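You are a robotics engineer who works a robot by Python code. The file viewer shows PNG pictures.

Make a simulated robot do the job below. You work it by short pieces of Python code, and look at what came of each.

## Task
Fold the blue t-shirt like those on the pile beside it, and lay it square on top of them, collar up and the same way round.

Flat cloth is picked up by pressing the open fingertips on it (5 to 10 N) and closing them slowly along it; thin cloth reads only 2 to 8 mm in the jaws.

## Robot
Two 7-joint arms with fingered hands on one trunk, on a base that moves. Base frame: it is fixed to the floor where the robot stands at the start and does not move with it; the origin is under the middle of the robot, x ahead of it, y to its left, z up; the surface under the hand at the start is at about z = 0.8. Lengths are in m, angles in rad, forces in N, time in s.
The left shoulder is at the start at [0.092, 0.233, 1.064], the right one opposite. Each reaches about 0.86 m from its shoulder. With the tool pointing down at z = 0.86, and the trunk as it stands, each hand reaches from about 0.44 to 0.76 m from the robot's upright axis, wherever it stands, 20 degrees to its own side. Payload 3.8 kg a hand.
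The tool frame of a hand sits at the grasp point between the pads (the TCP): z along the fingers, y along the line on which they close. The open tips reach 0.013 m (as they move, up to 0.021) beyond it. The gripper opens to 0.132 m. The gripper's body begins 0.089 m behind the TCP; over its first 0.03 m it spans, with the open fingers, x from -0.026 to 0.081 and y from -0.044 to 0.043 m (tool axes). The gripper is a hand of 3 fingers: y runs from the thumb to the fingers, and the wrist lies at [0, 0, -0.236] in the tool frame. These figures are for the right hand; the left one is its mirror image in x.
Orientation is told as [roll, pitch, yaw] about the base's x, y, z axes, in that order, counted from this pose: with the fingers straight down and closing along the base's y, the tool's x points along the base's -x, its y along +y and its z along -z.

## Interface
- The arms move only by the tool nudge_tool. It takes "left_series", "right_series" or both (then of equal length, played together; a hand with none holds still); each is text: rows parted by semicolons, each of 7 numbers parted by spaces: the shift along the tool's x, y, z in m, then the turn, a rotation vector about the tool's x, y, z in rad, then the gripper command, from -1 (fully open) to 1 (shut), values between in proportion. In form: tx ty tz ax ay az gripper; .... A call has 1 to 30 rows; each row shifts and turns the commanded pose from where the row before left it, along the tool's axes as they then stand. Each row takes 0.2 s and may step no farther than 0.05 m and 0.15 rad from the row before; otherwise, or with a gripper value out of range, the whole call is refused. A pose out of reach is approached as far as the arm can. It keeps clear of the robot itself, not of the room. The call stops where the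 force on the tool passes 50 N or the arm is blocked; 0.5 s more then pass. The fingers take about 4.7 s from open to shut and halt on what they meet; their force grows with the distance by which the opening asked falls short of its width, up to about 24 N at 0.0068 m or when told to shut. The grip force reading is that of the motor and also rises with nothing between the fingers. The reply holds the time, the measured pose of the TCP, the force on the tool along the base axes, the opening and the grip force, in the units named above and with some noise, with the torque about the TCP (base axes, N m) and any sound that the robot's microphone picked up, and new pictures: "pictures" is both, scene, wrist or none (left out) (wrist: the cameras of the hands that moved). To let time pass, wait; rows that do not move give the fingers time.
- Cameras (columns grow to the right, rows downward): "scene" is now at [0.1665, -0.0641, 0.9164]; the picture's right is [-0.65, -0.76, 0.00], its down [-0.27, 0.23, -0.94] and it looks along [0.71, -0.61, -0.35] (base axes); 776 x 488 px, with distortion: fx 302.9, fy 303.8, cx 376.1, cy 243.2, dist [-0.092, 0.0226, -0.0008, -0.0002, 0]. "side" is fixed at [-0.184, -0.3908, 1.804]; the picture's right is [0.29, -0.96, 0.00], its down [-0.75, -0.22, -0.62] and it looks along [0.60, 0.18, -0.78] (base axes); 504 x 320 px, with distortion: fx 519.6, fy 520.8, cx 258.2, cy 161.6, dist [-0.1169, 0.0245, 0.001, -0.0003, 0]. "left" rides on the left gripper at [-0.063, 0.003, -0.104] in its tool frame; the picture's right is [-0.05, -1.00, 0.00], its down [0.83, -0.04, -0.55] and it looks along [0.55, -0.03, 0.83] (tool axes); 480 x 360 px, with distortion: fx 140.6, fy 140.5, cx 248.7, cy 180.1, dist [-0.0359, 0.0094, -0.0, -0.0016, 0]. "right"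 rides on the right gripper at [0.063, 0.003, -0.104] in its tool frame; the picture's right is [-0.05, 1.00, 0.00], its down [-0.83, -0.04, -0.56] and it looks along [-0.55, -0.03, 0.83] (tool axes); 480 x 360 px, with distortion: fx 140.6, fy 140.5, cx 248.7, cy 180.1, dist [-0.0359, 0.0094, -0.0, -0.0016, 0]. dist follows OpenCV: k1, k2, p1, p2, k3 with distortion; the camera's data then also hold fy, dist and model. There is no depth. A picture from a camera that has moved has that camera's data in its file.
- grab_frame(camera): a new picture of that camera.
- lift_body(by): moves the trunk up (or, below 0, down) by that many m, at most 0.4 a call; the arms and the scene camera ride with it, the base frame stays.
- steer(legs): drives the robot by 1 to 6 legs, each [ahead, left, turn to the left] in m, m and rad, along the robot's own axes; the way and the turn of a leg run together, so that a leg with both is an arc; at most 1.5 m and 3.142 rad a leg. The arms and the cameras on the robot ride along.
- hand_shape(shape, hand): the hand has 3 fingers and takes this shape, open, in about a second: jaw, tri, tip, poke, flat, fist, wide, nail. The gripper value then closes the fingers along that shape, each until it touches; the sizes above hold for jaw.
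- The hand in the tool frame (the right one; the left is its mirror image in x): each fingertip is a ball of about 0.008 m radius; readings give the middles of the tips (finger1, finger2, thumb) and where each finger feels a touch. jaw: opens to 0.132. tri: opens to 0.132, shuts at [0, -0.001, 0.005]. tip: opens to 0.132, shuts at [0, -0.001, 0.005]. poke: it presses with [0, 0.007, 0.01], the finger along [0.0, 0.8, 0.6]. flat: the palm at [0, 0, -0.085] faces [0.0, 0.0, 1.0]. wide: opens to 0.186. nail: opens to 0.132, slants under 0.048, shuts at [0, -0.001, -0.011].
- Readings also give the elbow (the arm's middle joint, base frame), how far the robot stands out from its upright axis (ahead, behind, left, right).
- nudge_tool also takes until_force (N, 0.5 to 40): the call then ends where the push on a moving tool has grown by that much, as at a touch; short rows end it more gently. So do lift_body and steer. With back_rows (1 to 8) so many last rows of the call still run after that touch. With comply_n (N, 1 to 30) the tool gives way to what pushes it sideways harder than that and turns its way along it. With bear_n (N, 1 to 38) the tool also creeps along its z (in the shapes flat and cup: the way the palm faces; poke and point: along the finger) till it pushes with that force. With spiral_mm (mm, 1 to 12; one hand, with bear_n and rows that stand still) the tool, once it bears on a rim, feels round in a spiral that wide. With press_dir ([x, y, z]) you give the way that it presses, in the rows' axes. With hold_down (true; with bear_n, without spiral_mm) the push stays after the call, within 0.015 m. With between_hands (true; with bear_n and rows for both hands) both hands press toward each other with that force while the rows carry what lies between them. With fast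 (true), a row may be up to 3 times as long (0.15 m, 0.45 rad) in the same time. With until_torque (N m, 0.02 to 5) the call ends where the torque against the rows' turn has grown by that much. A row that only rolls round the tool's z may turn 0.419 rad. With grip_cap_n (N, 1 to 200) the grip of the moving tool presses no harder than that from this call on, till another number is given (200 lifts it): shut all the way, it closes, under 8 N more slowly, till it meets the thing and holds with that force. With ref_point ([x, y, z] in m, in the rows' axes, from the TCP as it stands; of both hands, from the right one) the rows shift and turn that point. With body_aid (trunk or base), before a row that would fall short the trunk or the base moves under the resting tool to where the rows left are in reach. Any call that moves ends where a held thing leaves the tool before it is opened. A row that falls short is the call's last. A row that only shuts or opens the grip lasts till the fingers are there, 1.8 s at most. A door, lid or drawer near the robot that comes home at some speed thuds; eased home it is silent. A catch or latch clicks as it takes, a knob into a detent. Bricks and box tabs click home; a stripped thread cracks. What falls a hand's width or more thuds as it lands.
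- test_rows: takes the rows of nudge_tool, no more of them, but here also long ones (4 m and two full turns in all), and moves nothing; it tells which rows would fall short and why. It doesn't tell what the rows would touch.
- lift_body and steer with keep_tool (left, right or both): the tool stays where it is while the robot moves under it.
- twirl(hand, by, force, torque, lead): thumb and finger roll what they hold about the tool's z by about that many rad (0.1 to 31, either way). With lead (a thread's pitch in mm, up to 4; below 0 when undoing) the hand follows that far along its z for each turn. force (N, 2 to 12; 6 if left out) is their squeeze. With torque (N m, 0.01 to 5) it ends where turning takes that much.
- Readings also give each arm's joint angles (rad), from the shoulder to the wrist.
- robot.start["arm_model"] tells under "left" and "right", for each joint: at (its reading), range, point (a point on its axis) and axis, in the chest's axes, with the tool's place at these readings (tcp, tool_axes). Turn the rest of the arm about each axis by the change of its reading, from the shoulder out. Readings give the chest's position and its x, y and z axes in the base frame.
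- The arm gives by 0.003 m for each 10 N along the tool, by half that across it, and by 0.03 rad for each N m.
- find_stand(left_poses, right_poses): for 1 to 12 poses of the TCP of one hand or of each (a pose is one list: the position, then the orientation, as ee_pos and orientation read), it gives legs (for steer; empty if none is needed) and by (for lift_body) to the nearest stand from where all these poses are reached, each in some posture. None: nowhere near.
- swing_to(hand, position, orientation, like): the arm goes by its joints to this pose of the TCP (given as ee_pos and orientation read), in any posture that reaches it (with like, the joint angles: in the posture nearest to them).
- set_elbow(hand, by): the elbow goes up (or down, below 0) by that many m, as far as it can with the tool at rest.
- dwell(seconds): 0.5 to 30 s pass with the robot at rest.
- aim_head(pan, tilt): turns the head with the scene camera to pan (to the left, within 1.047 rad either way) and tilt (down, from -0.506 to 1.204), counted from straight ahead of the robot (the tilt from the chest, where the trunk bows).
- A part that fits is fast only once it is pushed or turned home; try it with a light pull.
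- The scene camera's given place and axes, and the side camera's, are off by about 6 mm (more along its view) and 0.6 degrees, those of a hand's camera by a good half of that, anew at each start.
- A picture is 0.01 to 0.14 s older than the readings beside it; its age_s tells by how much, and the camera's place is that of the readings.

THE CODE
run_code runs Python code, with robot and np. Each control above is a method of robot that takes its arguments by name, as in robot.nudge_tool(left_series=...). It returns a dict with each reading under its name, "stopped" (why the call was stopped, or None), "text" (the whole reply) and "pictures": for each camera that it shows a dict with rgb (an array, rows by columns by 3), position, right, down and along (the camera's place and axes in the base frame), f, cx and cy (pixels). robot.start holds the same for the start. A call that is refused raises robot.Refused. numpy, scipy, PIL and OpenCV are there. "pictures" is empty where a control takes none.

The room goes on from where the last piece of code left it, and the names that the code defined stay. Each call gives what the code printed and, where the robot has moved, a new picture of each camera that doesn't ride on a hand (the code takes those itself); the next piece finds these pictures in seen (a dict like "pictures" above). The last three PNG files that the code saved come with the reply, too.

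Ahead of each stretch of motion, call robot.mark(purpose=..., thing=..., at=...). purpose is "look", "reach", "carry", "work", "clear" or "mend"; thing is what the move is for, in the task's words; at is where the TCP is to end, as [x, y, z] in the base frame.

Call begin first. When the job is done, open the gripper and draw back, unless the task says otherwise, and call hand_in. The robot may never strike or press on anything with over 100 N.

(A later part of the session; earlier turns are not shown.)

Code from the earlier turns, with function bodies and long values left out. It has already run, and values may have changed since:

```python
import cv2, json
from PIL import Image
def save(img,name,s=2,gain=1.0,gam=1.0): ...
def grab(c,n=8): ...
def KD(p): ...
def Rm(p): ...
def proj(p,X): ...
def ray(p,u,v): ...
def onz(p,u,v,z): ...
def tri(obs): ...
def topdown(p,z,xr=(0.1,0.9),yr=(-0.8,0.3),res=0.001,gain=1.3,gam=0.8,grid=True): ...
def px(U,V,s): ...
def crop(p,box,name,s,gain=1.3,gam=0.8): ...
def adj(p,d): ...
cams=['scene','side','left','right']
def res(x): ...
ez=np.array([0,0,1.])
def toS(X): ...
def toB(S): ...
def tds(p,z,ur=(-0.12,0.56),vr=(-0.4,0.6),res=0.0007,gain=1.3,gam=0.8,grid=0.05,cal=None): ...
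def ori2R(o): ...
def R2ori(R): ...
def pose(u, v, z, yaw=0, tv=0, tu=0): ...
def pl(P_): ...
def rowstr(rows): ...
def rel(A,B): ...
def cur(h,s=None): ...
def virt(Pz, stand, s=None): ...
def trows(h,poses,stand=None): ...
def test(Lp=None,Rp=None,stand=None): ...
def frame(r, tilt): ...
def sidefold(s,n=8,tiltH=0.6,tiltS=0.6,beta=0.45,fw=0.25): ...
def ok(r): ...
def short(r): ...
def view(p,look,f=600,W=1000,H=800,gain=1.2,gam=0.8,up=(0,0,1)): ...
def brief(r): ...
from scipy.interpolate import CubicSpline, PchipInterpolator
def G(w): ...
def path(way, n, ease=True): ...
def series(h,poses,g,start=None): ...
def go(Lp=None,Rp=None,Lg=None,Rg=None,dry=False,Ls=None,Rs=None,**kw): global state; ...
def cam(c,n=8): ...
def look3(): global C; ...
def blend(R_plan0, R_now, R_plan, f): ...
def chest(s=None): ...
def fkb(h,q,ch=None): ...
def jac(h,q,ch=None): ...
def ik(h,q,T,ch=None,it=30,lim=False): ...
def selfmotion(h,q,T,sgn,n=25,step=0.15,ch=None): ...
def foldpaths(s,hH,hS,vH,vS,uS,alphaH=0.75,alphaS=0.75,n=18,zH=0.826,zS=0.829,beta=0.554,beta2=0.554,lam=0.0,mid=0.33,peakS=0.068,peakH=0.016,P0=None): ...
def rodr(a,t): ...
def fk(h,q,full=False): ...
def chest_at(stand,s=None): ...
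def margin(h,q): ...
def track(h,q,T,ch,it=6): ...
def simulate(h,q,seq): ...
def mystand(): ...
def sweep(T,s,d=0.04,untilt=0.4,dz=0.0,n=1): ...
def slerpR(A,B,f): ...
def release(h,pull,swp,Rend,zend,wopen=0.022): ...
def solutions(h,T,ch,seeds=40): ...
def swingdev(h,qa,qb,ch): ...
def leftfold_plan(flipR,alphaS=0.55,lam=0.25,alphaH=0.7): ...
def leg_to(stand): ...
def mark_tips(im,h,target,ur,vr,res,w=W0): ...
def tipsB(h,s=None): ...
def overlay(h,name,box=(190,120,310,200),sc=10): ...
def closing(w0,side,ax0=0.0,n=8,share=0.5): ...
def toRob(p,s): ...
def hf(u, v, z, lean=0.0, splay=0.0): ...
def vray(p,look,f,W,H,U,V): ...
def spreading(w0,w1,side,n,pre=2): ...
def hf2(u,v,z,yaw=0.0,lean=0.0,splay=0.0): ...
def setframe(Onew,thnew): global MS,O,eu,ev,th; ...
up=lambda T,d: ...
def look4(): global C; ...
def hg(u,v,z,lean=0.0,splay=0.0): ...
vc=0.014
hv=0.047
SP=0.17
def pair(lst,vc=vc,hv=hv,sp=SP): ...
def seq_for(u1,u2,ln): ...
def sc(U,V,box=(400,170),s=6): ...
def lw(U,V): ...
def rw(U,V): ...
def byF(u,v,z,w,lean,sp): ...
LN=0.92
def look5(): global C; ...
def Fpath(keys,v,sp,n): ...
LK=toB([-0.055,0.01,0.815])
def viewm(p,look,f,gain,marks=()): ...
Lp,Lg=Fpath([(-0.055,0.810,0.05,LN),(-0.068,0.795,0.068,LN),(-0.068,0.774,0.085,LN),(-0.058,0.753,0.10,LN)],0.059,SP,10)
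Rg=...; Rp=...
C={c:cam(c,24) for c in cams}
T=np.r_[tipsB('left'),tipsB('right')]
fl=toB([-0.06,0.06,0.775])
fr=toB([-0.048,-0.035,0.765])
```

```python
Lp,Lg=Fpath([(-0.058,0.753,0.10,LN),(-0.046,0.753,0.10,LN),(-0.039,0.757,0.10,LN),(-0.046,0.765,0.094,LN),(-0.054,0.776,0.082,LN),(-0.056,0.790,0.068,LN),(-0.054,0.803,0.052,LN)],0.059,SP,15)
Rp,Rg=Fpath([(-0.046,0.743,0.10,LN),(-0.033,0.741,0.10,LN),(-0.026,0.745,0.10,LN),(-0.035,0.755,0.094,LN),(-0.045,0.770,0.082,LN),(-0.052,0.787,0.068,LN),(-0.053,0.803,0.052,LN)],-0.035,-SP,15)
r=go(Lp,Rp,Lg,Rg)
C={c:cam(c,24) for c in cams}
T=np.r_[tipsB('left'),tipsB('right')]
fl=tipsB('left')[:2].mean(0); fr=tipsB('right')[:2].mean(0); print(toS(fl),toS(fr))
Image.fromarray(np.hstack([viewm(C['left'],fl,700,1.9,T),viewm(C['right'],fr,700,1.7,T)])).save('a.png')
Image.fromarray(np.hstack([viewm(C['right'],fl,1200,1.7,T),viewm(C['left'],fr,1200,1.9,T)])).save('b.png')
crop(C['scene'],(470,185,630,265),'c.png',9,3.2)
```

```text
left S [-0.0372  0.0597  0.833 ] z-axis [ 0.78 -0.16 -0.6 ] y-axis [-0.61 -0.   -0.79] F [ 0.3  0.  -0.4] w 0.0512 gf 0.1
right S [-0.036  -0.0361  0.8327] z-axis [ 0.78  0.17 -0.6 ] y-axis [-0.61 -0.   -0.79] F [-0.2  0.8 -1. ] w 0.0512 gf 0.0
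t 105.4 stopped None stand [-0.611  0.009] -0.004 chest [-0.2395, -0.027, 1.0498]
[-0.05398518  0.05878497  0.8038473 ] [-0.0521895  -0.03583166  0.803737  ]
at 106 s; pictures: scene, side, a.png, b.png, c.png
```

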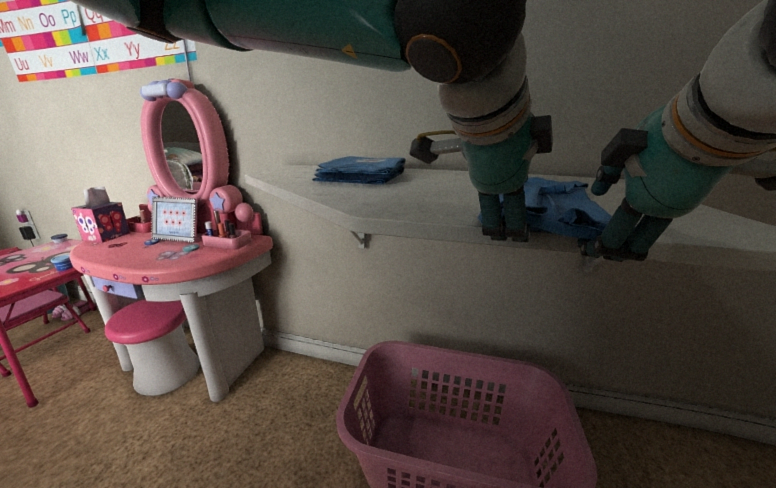

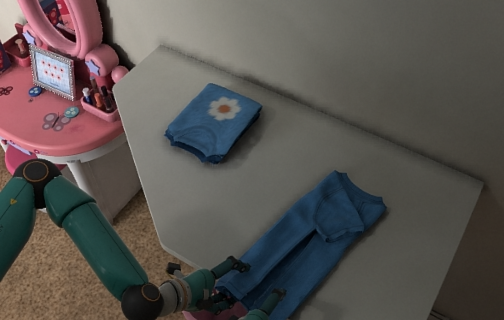

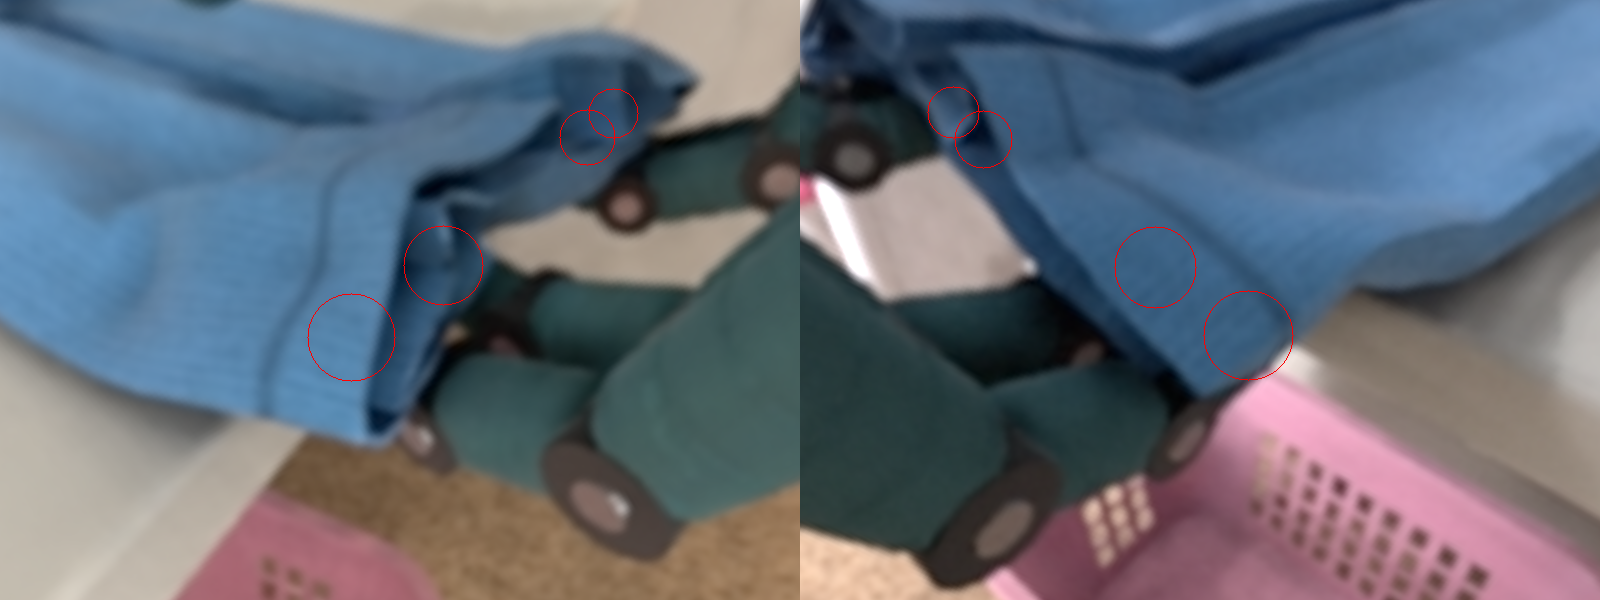

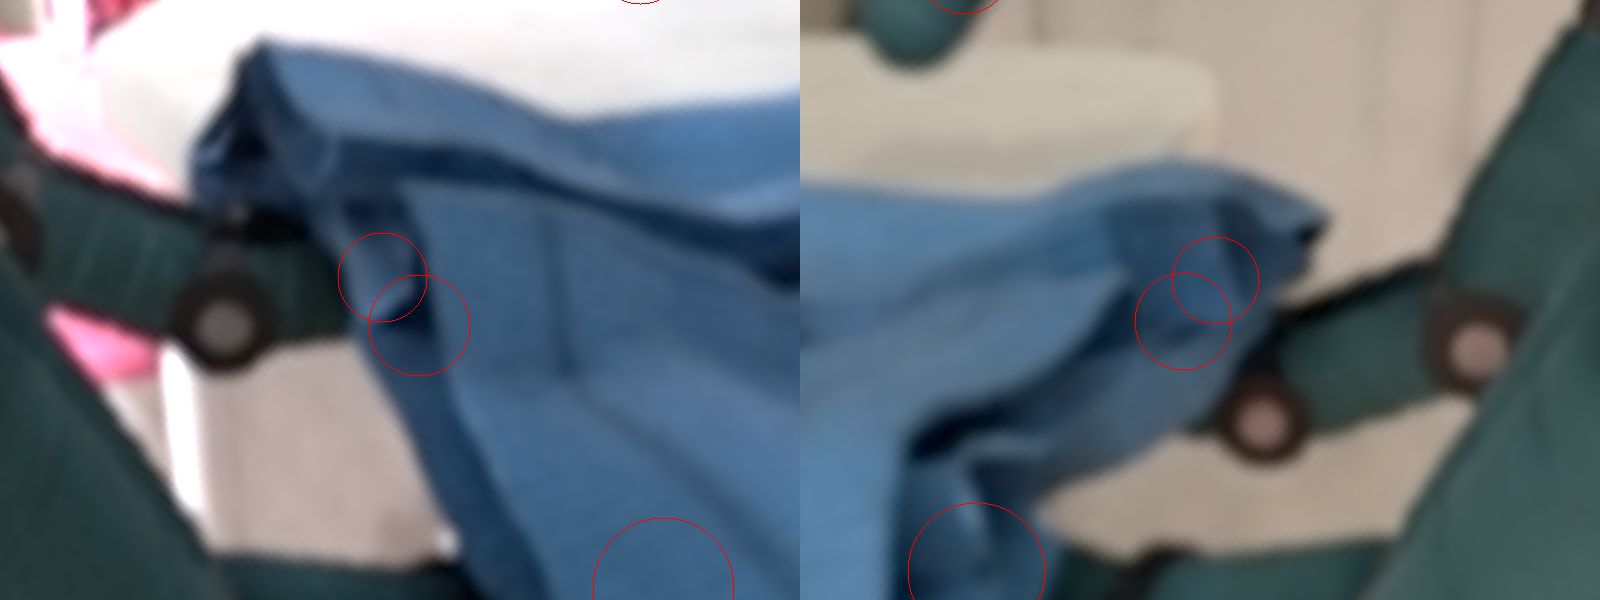

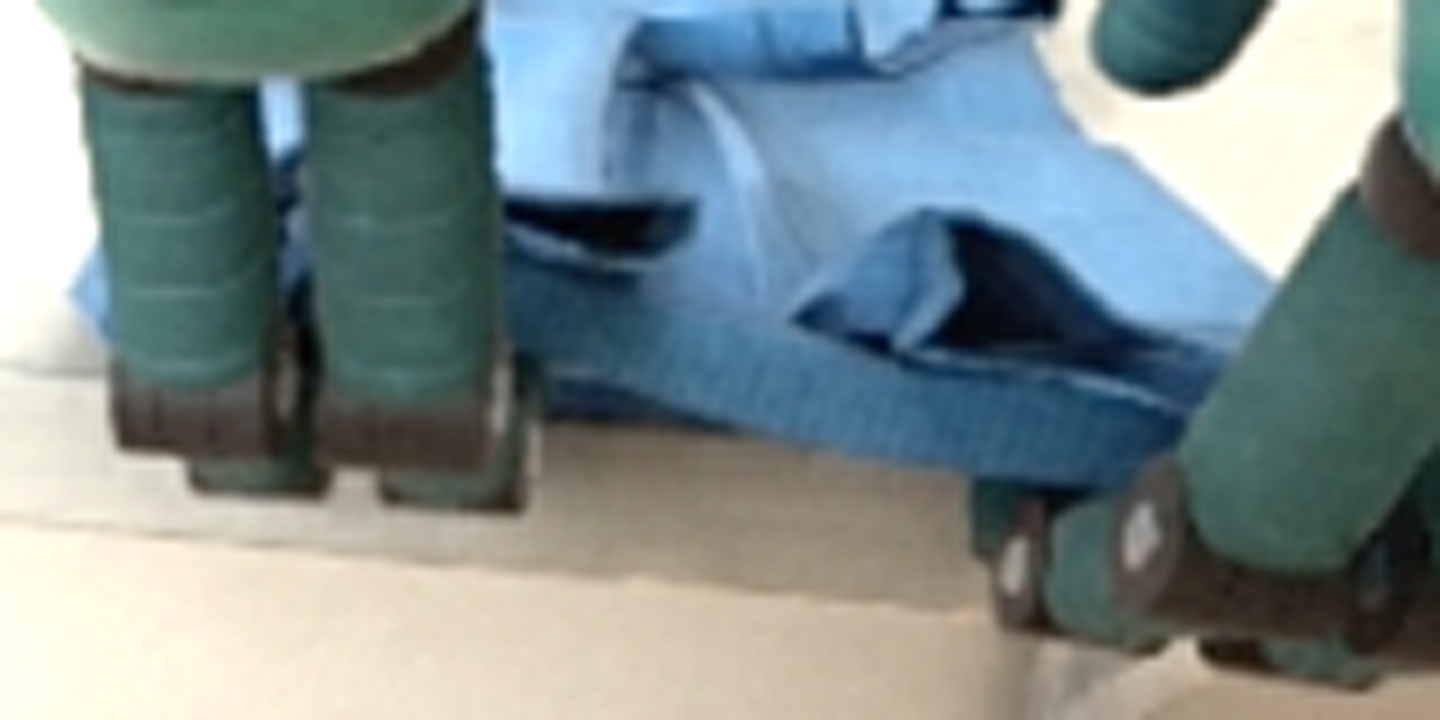

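```python
import inspect
print(LK, toS(np.array(LK)), vc,hv,SP,LN)
look5()
for h in ['left','right']: print(h,np.round(toS(tipsB(h)),4))
```

```text
[ 0.21709663 -0.23860306  0.815     ] [-0.055  0.01   0.815] 0.014 0.047 0.17 0.92
left [[-0.0527  0.0714  0.8027]
 [-0.0553  0.0462  0.805 ]
 [-0.0136  0.0588  0.8574]]
right [[-0.0509 -0.0477  0.8025]
 [-0.0535 -0.024   0.805 ]
 [-0.0119 -0.0348  0.8572]]
at 106 s; pictures: a.png, b.png, c.png
```

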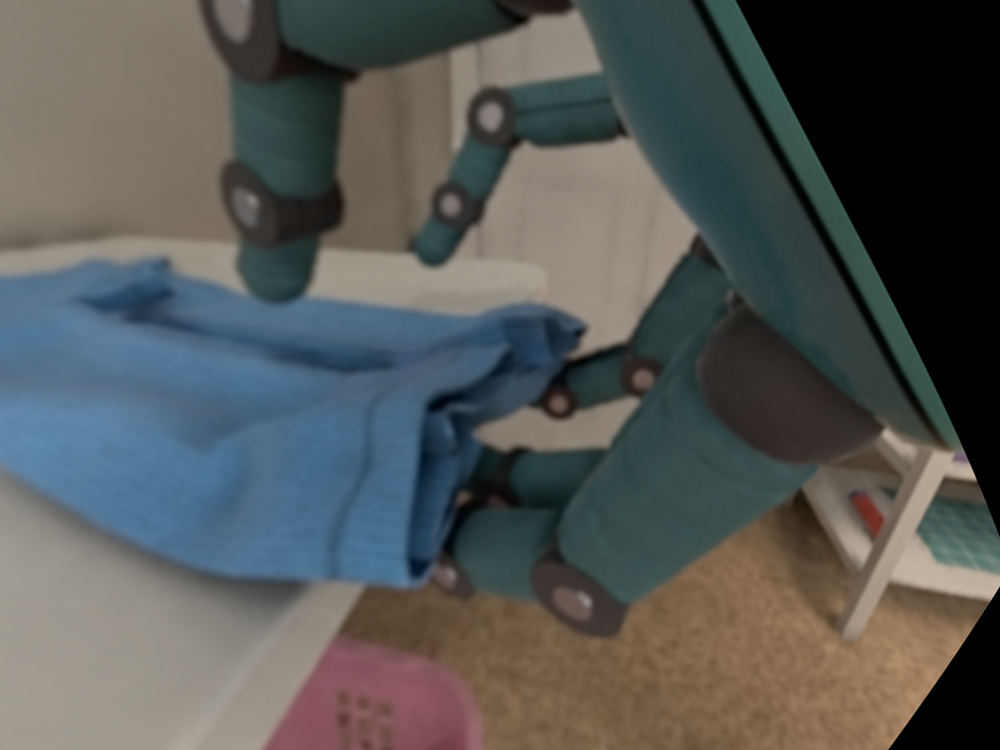

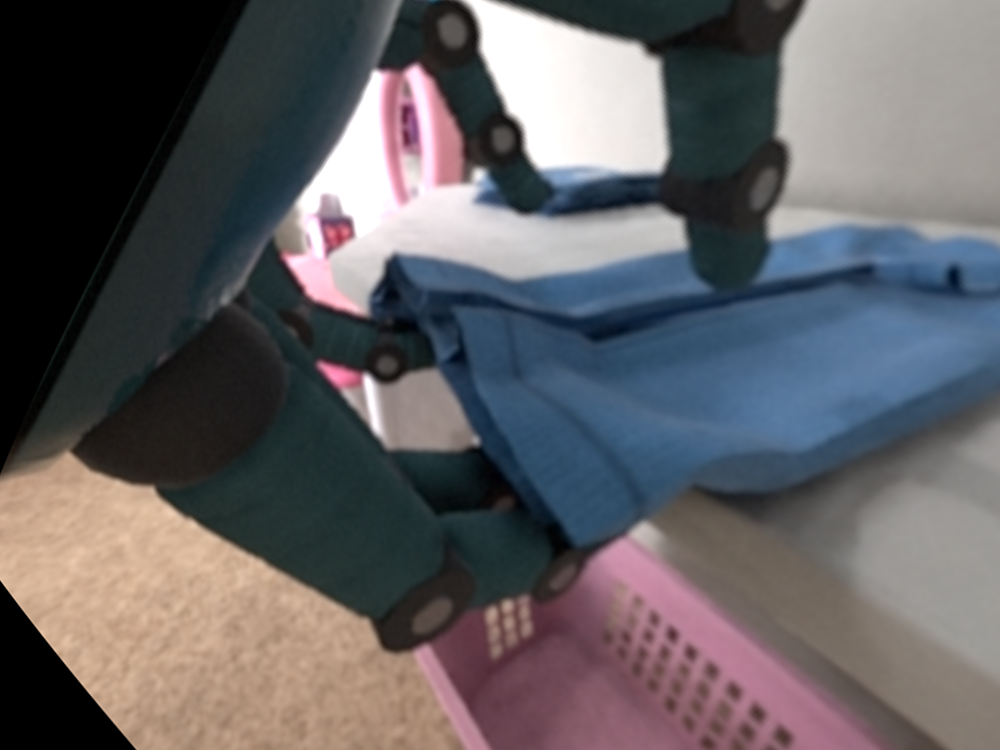

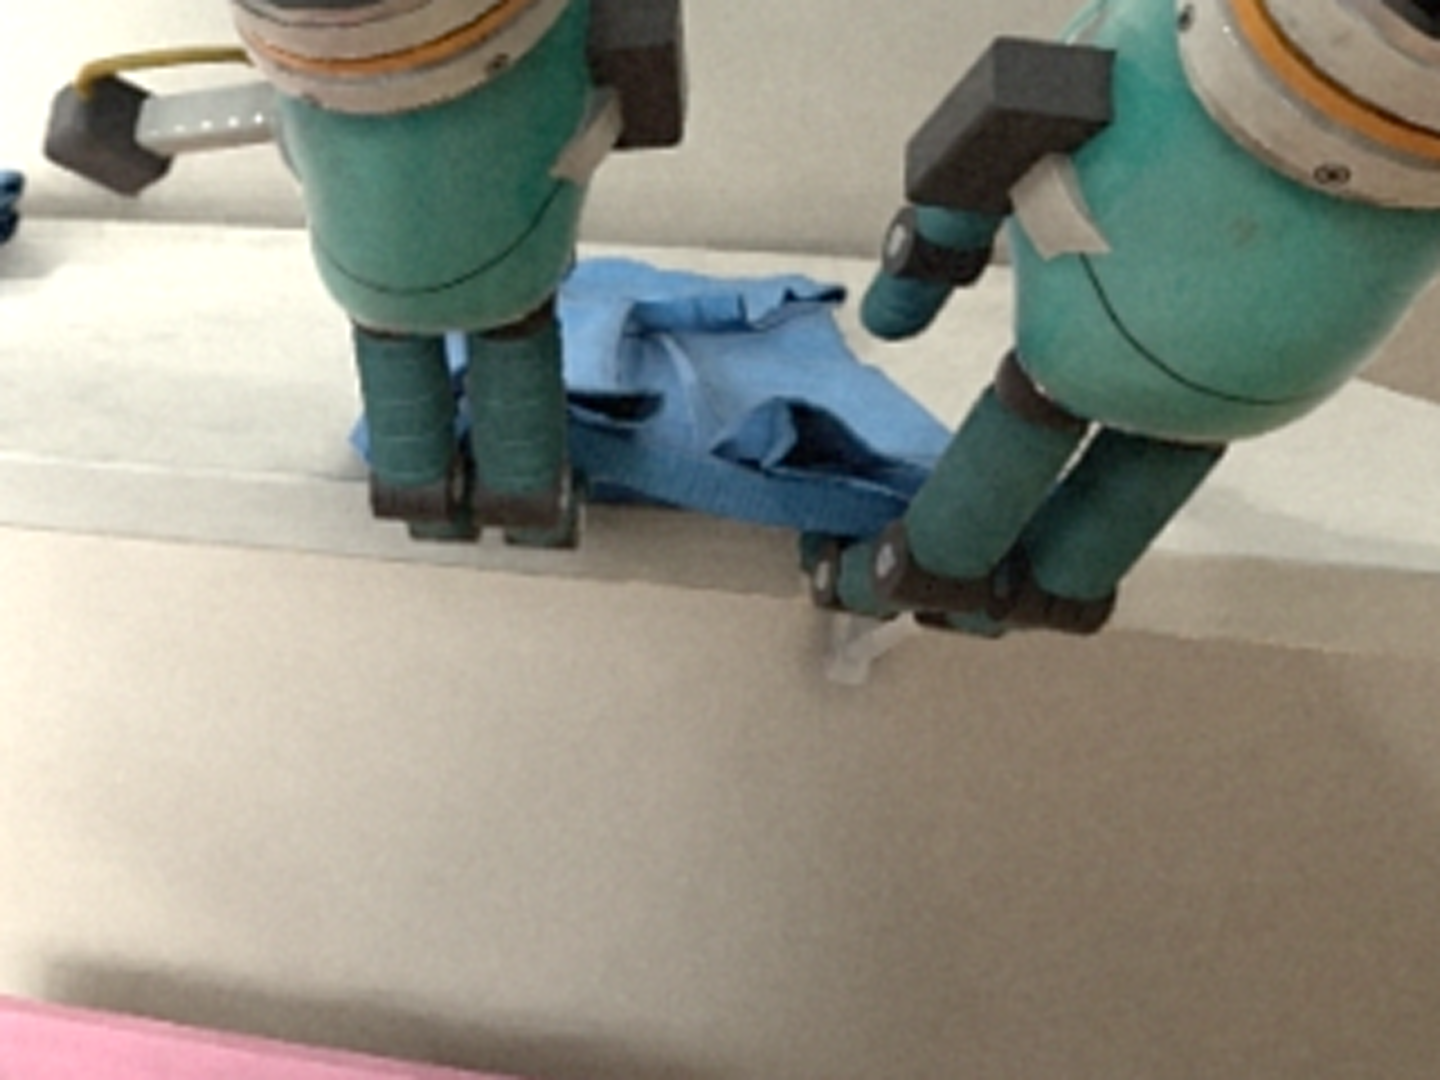

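```python
keysL=[(-0.054,0.804,0.051,LN),(-0.053,0.807,0.026,LN),(-0.052,0.811,0.0,LN)]
keysR=[(-0.052,0.804,0.051,LN),(-0.051,0.807,0.026,LN),(-0.050,0.811,0.0,LN)]
Lp,Lg=Fpath(keysL,0.059,SP,11); Rp,Rg=Fpath(keysR,-0.036,-SP,11)
Lp+=[Lp[-1]]*3; Rp+=[Rp[-1]]*3; Lg+=[1]*3; Rg+=[1]*3
print(np.round(toS(Lp[0][0]),4),np.round(toS(Lp[-1][0]),4),np.round(toS(cur('left')[0]),4))
robot.mark(purpose='reach',thing='hem of the blue t-shirt',at=[float(x) for x in Lp[-1][0]])
r=go(Lp,Rp,Lg,Rg,grip_cap_n=14)
look5()
for h in ['left','right']: print(h,np.round(toS(tipsB(h)),4))
```

```text
[-0.0388  0.0598  0.8323] [-0.0511  0.0598  0.8204] [-0.0372  0.0597  0.833 ]
left S [-0.0514  0.0595  0.8202] z-axis [ 0.78 -0.17 -0.6 ] y-axis [-0.61  0.   -0.79] F [ 0.3  0.  -0.4] w 0.0 gf 13.8
right S [-0.0489 -0.036   0.821 ] z-axis [ 0.78  0.18 -0.59] y-axis [-0.6  0.  -0.8] F [-0.1  0.6 -1. ] w 0.0 gf 14.1
t 108.9 stopped None stand [-0.611  0.009] -0.004 chest [-0.2398, -0.0269, 1.0514]
left [[-0.0478  0.0698  0.8097]
 [-0.0519  0.0467  0.8116]
 [-0.0412  0.058   0.8242]]
right [[-0.0464 -0.0462  0.8111]
 [-0.0493 -0.023   0.8135]
 [-0.0378 -0.0347  0.8264]]
at 109 s; pictures: scene, side, a.png, b.png, c.png
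```

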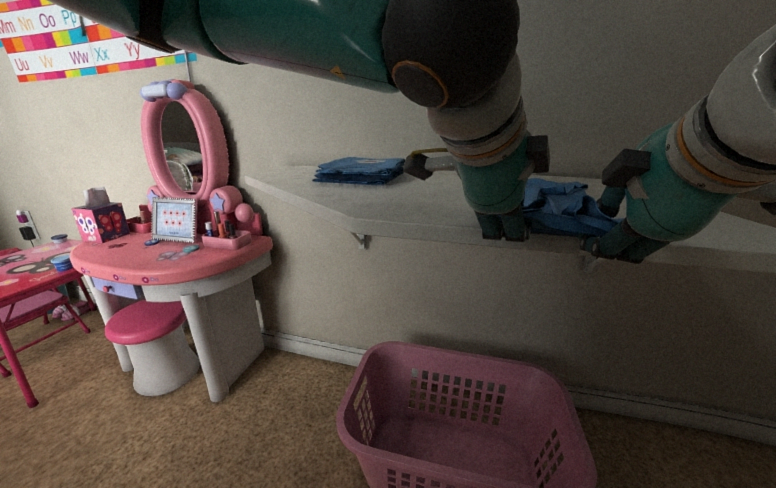

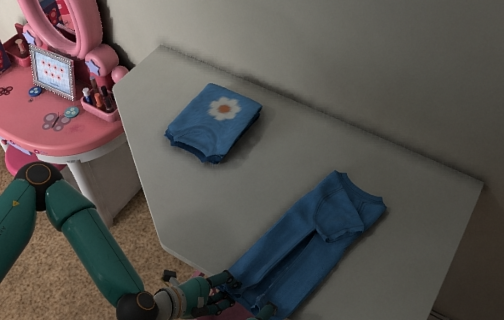

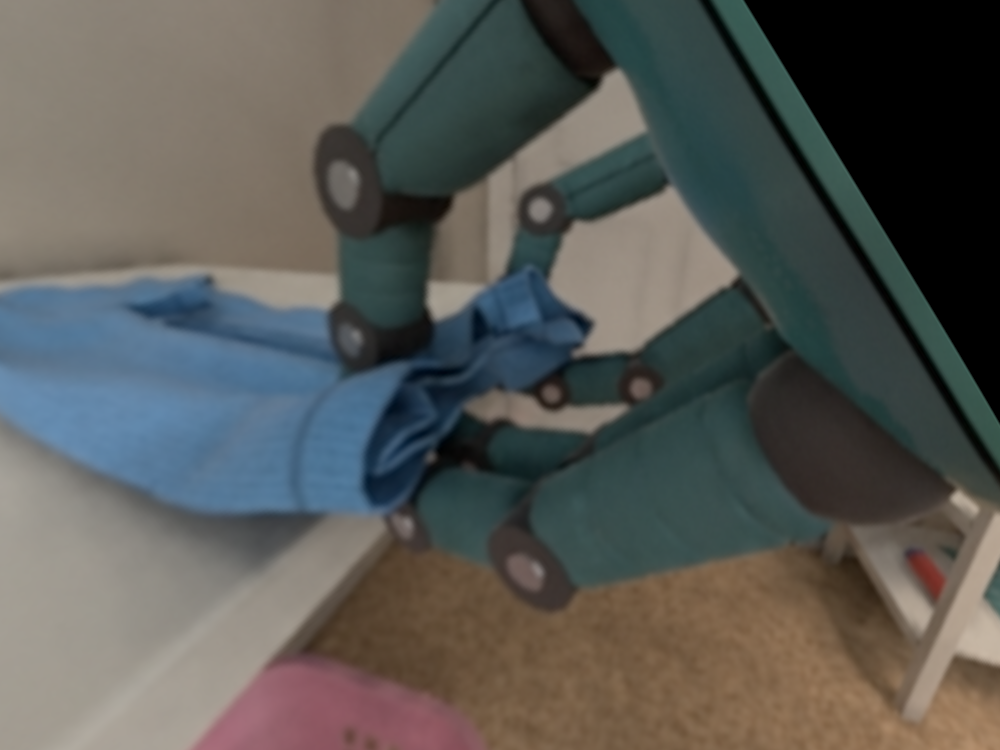

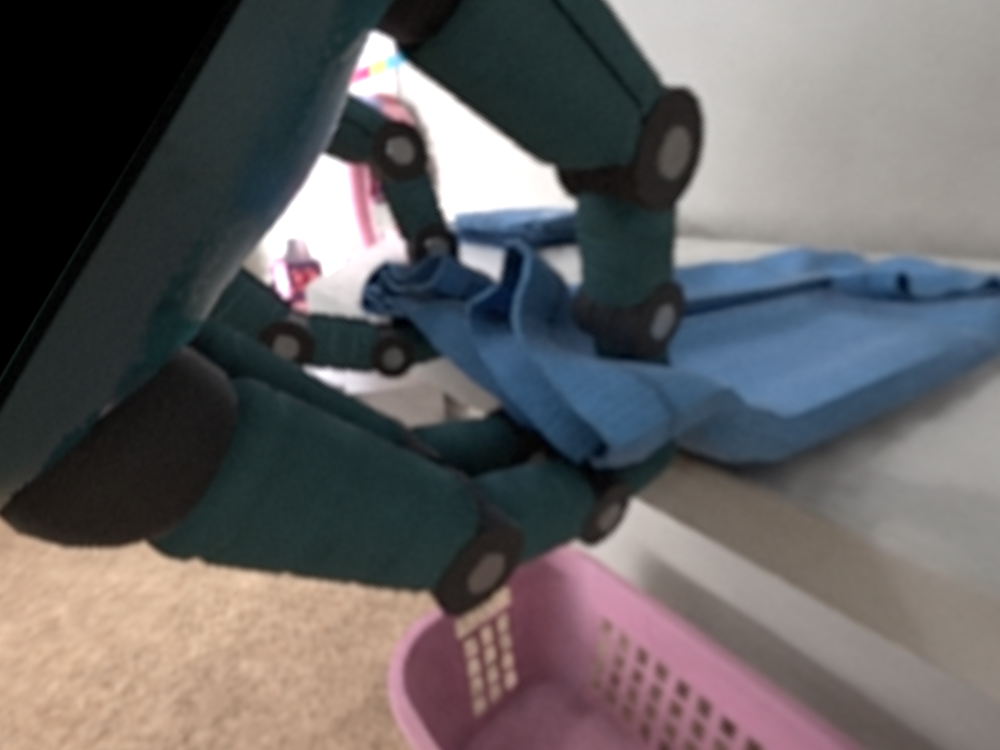

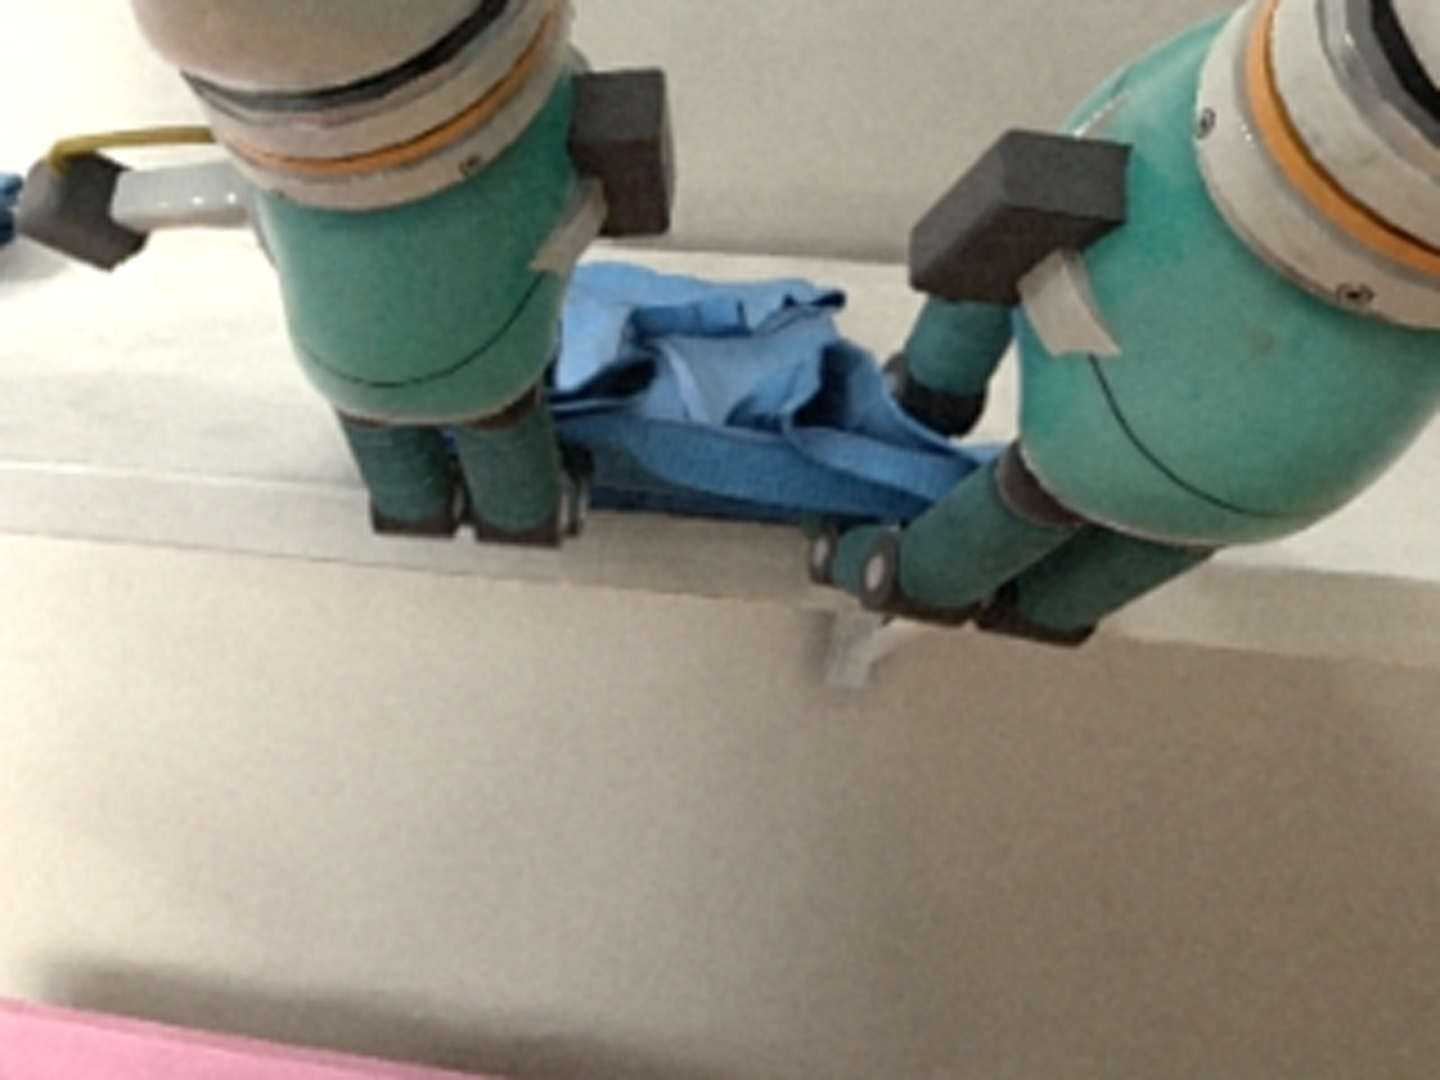

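```python
vc=0.012; hv=0.049
Image.fromarray(tds(C['side'],0.808,ur=(-0.15,0.42),vr=(-0.2,0.22),res=0.0006,gain=1.8)).save('a.png')
def pp(lst): return pair(lst,vc,hv,SP)
for name,lst,st in [('drag',[(-0.07,0.865,0.8),(-0.12,0.93,0.5),(-0.175,0.98,0.3)],None),
               ('drag2',[(-0.07,0.865,0.8),(-0.12,0.92,0.5),(-0.175,0.95,0.35),(-0.21,0.95,0.3)],None),
               ('fold',[(-0.07,0.865,0.8),(-0.12,0.93,0.5),(-0.175,0.98,0.3),(-0.08,0.995,0.05),(0.0,0.95,-0.1)],None),
               ('lay',[(-0.08,0.995,0.05),(0.0,0.95,-0.15),(0.07,0.89,-0.35),(0.105,0.845,-0.5),(0.14,0.85,-0.4)],(-0.43,0.011,0)),
               ('lay',[(-0.08,0.995,0.05),(0.0,0.95,-0.15),(0.07,0.89,-0.35),(0.105,0.845,-0.7),(0.15,0.85,-0.6)],(-0.38,0.011,0)),
               ]:
    Lw,Rw=pp(lst)
    print(name,short(test(Lw,Rw,st)))
```

```text
drag OK
drag2 OK
fold OK
lay OK
lay OK
at 109 s; pictures: scene, side, a.png
```

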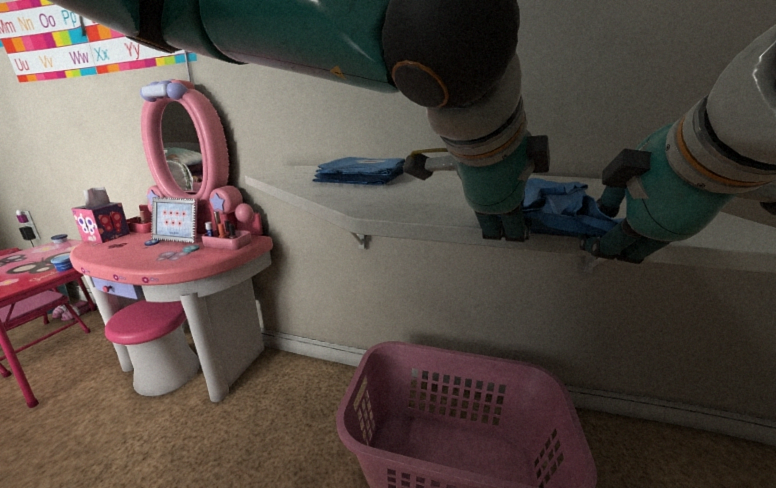

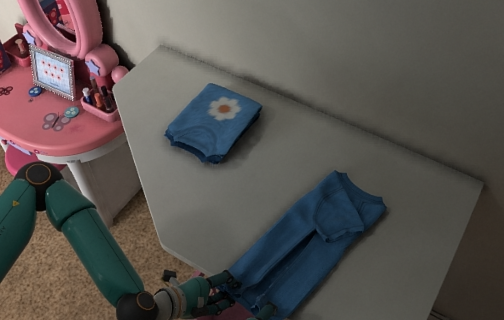

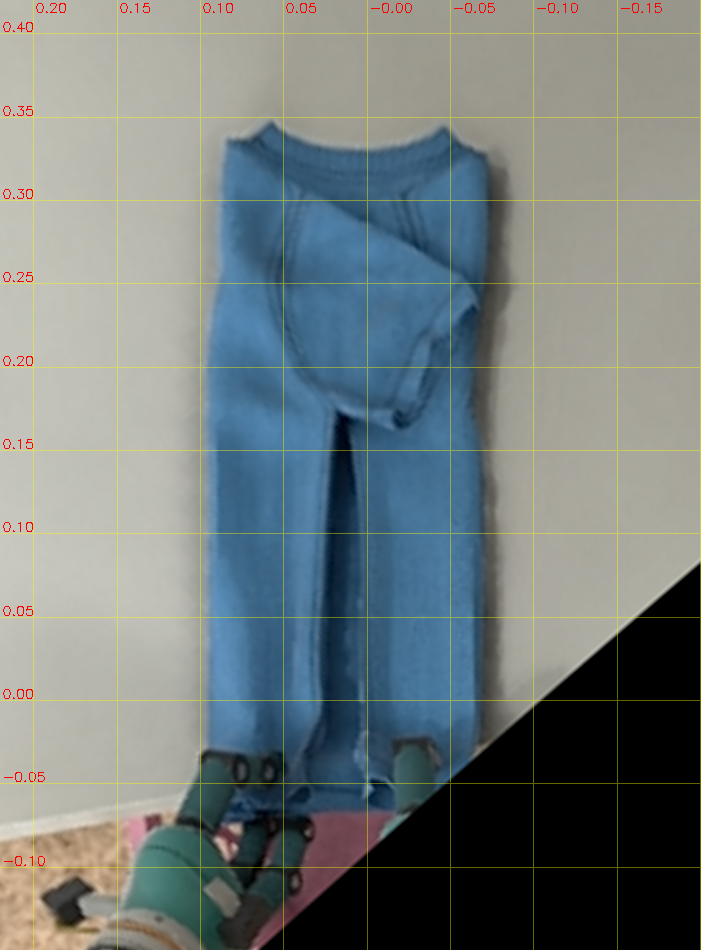

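```python
Lw,Rw=pp([(-0.062,0.855,0.85),(-0.10,0.91,0.6),(-0.15,0.955,0.4)])
Lp=path([cur('left')]+Lw,16); Rp=path([cur('right')]+Rw,16)
robot.mark(purpose='work',thing='blue t-shirt (fold the hem up to the collar)',at=[float(x) for x in Lp[-1][0]])
r=go(Lp,Rp,1,1)
C={c:cam(c) for c in cams}
Image.fromarray(tds(C['side'],0.808,ur=(-0.15,0.42),vr=(-0.2,0.22),res=0.0006,gain=1.8)).save('a.png')
LK=toB([-0.10,0.012,0.89])
im=np.hstack([view(C['left'],LK,f=300,W=800,H=700,gain=1.5),view(C['right'],LK,f=300,W=800,H=700,gain=1.3)])
Image.fromarray(im).save('b.png')
crop(C['scene'],(400,40,740,340),'c.png',4,2.4)
```

```text
left S [-0.1499  0.0618  0.9549] z-axis [ 0.38 -0.17 -0.91] y-axis [-0.92 -0.   -0.39] F [ 0.4 -0.6 -0.1] w 0.0 gf 14.4
right S [-0.1507 -0.037   0.9549] z-axis [ 0.38  0.16 -0.91] y-axis [-0.92  0.   -0.39] F [-0.2  1.4 -0.8] w 0.0 gf 13.7
t 113.0 stopped None stand [-0.611  0.009] -0.004 chest [-0.2395, -0.0269, 1.0509]
at 114 s; pictures: scene, side, a.png, b.png, c.png
```

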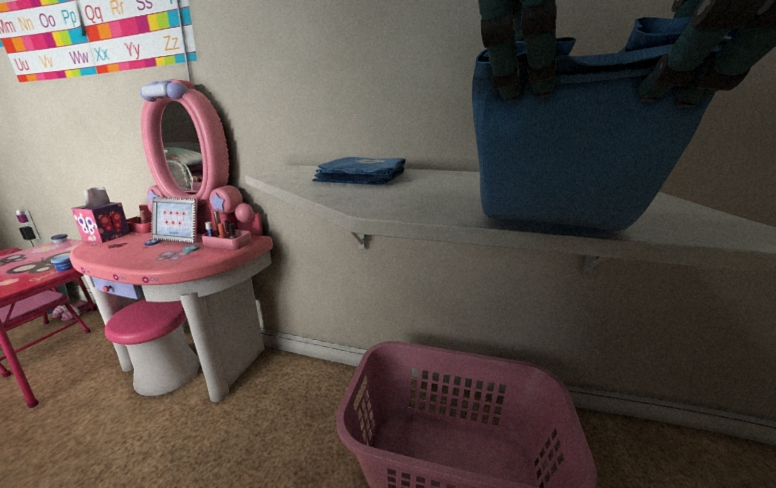

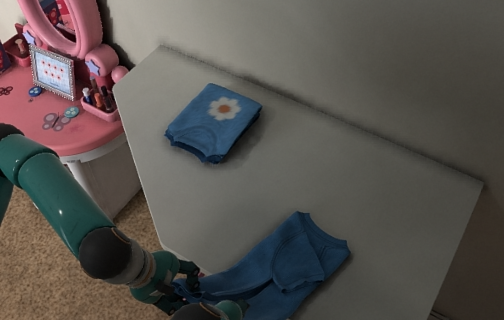

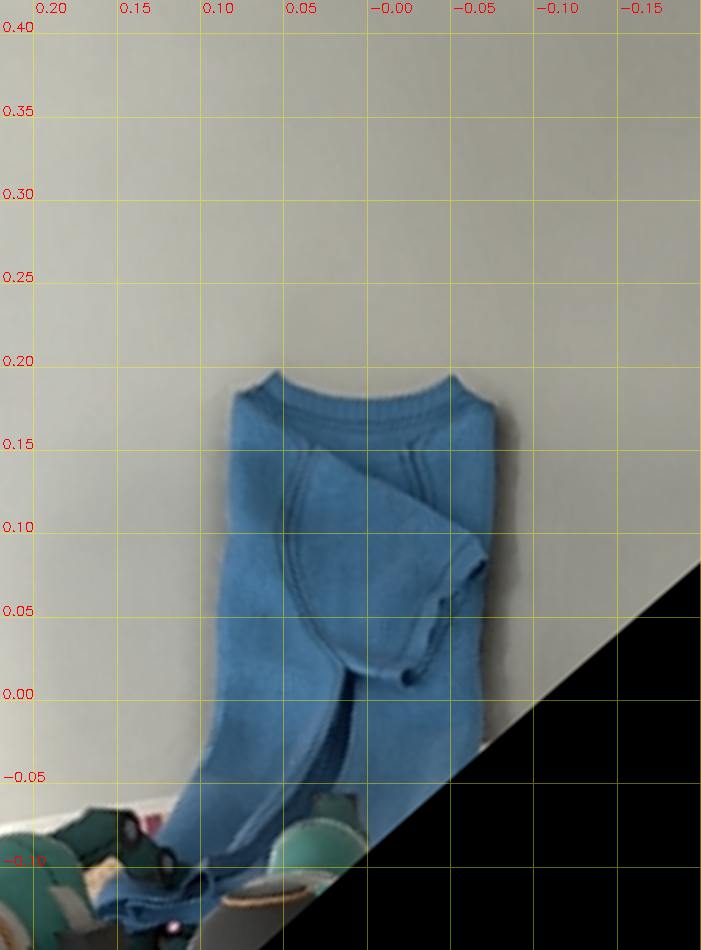

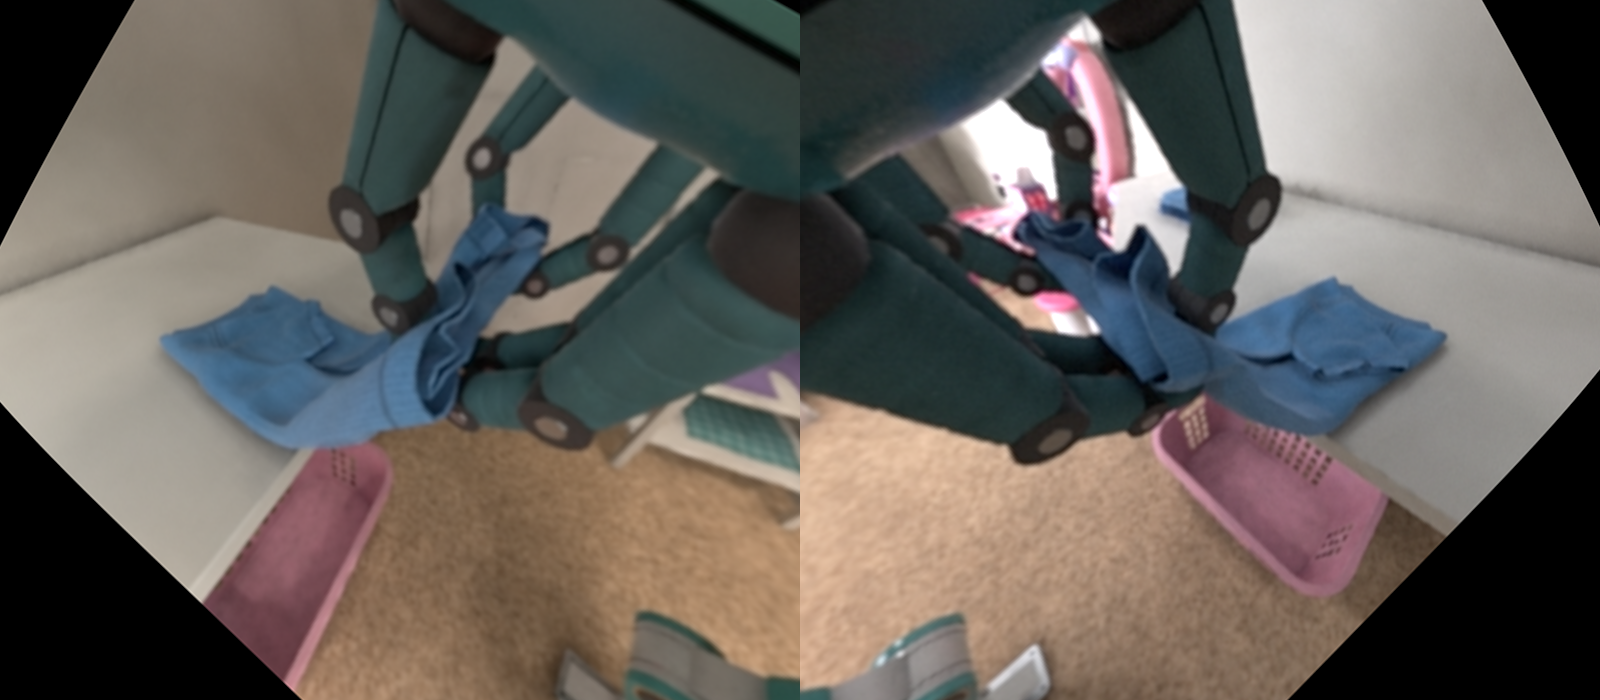

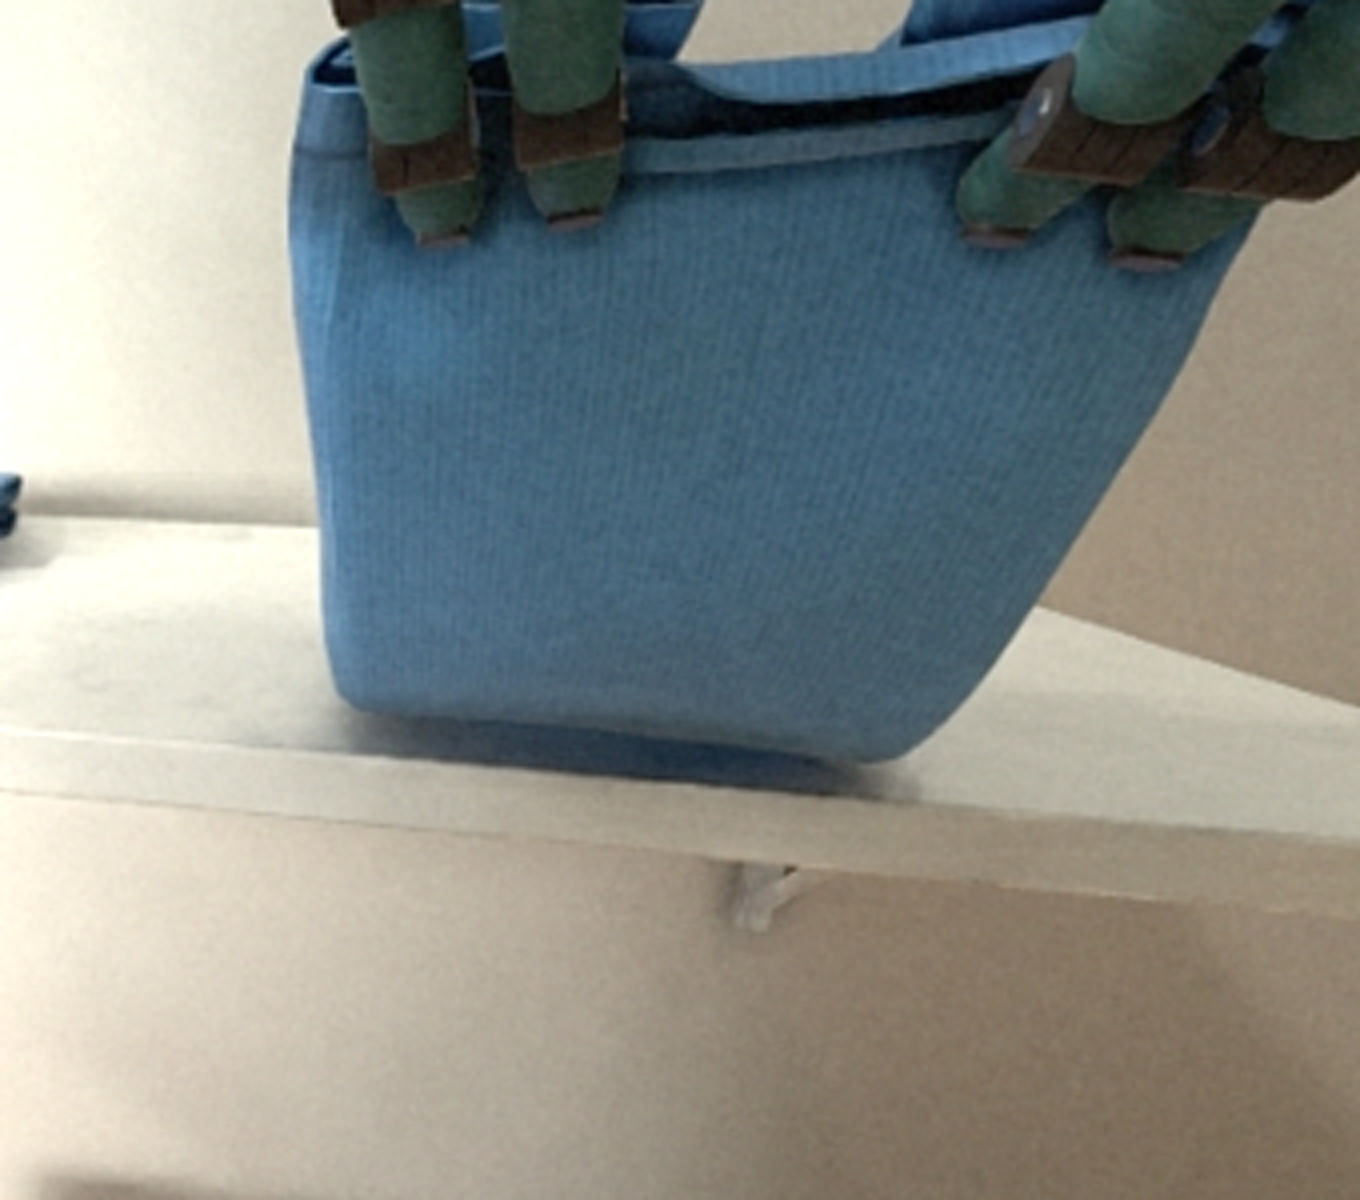

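```python
Lw,Rw=pair([(-0.207,0.957,0.4)],0.011,hv,SP)
Lp=path([cur('left')]+Lw,7); Rp=path([cur('right')]+Rw,7)
robot.mark(purpose='work',thing='blue t-shirt (fold the hem up to the collar)',at=[float(x) for x in Lp[-1][0]])
r=go(Lp,Rp,1,1)
C={c:cam(c) for c in cams}
Image.fromarray(tds(C['side'],0.808,ur=(-0.15,0.25),vr=(-0.2,0.22),res=0.0005,gain=1.8)).save('a.png')
LK=toB([-0.06,0.012,0.84])
im=np.hstack([view(C['left'],LK,f=400,W=800,H=700,gain=1.5),view(C['right'],LK,f=400,W=800,H=700,gain=1.3)])
Image.fromarray(im).save('b.png')
crop(C['scene'],(400,40,740,340),'c.png',3,2.4)
```

```text
left S [-0.207   0.06    0.9565] z-axis [ 0.38 -0.17 -0.91] y-axis [-0.92 -0.   -0.39] F [ 0.6 -0.5  0. ] w 0.0 gf 14.2
right S [-0.207  -0.0378  0.957 ] z-axis [ 0.38  0.17 -0.91] y-axis [-0.92 -0.   -0.39] F [-0.1  1.1 -0.6] w 0.0 gf 14.1
t 115.7 stopped None stand [-0.611  0.009] -0.004 chest [-0.2394, -0.0268, 1.0501]
at 116 s; pictures: scene, side, a.png, b.png, c.png
```

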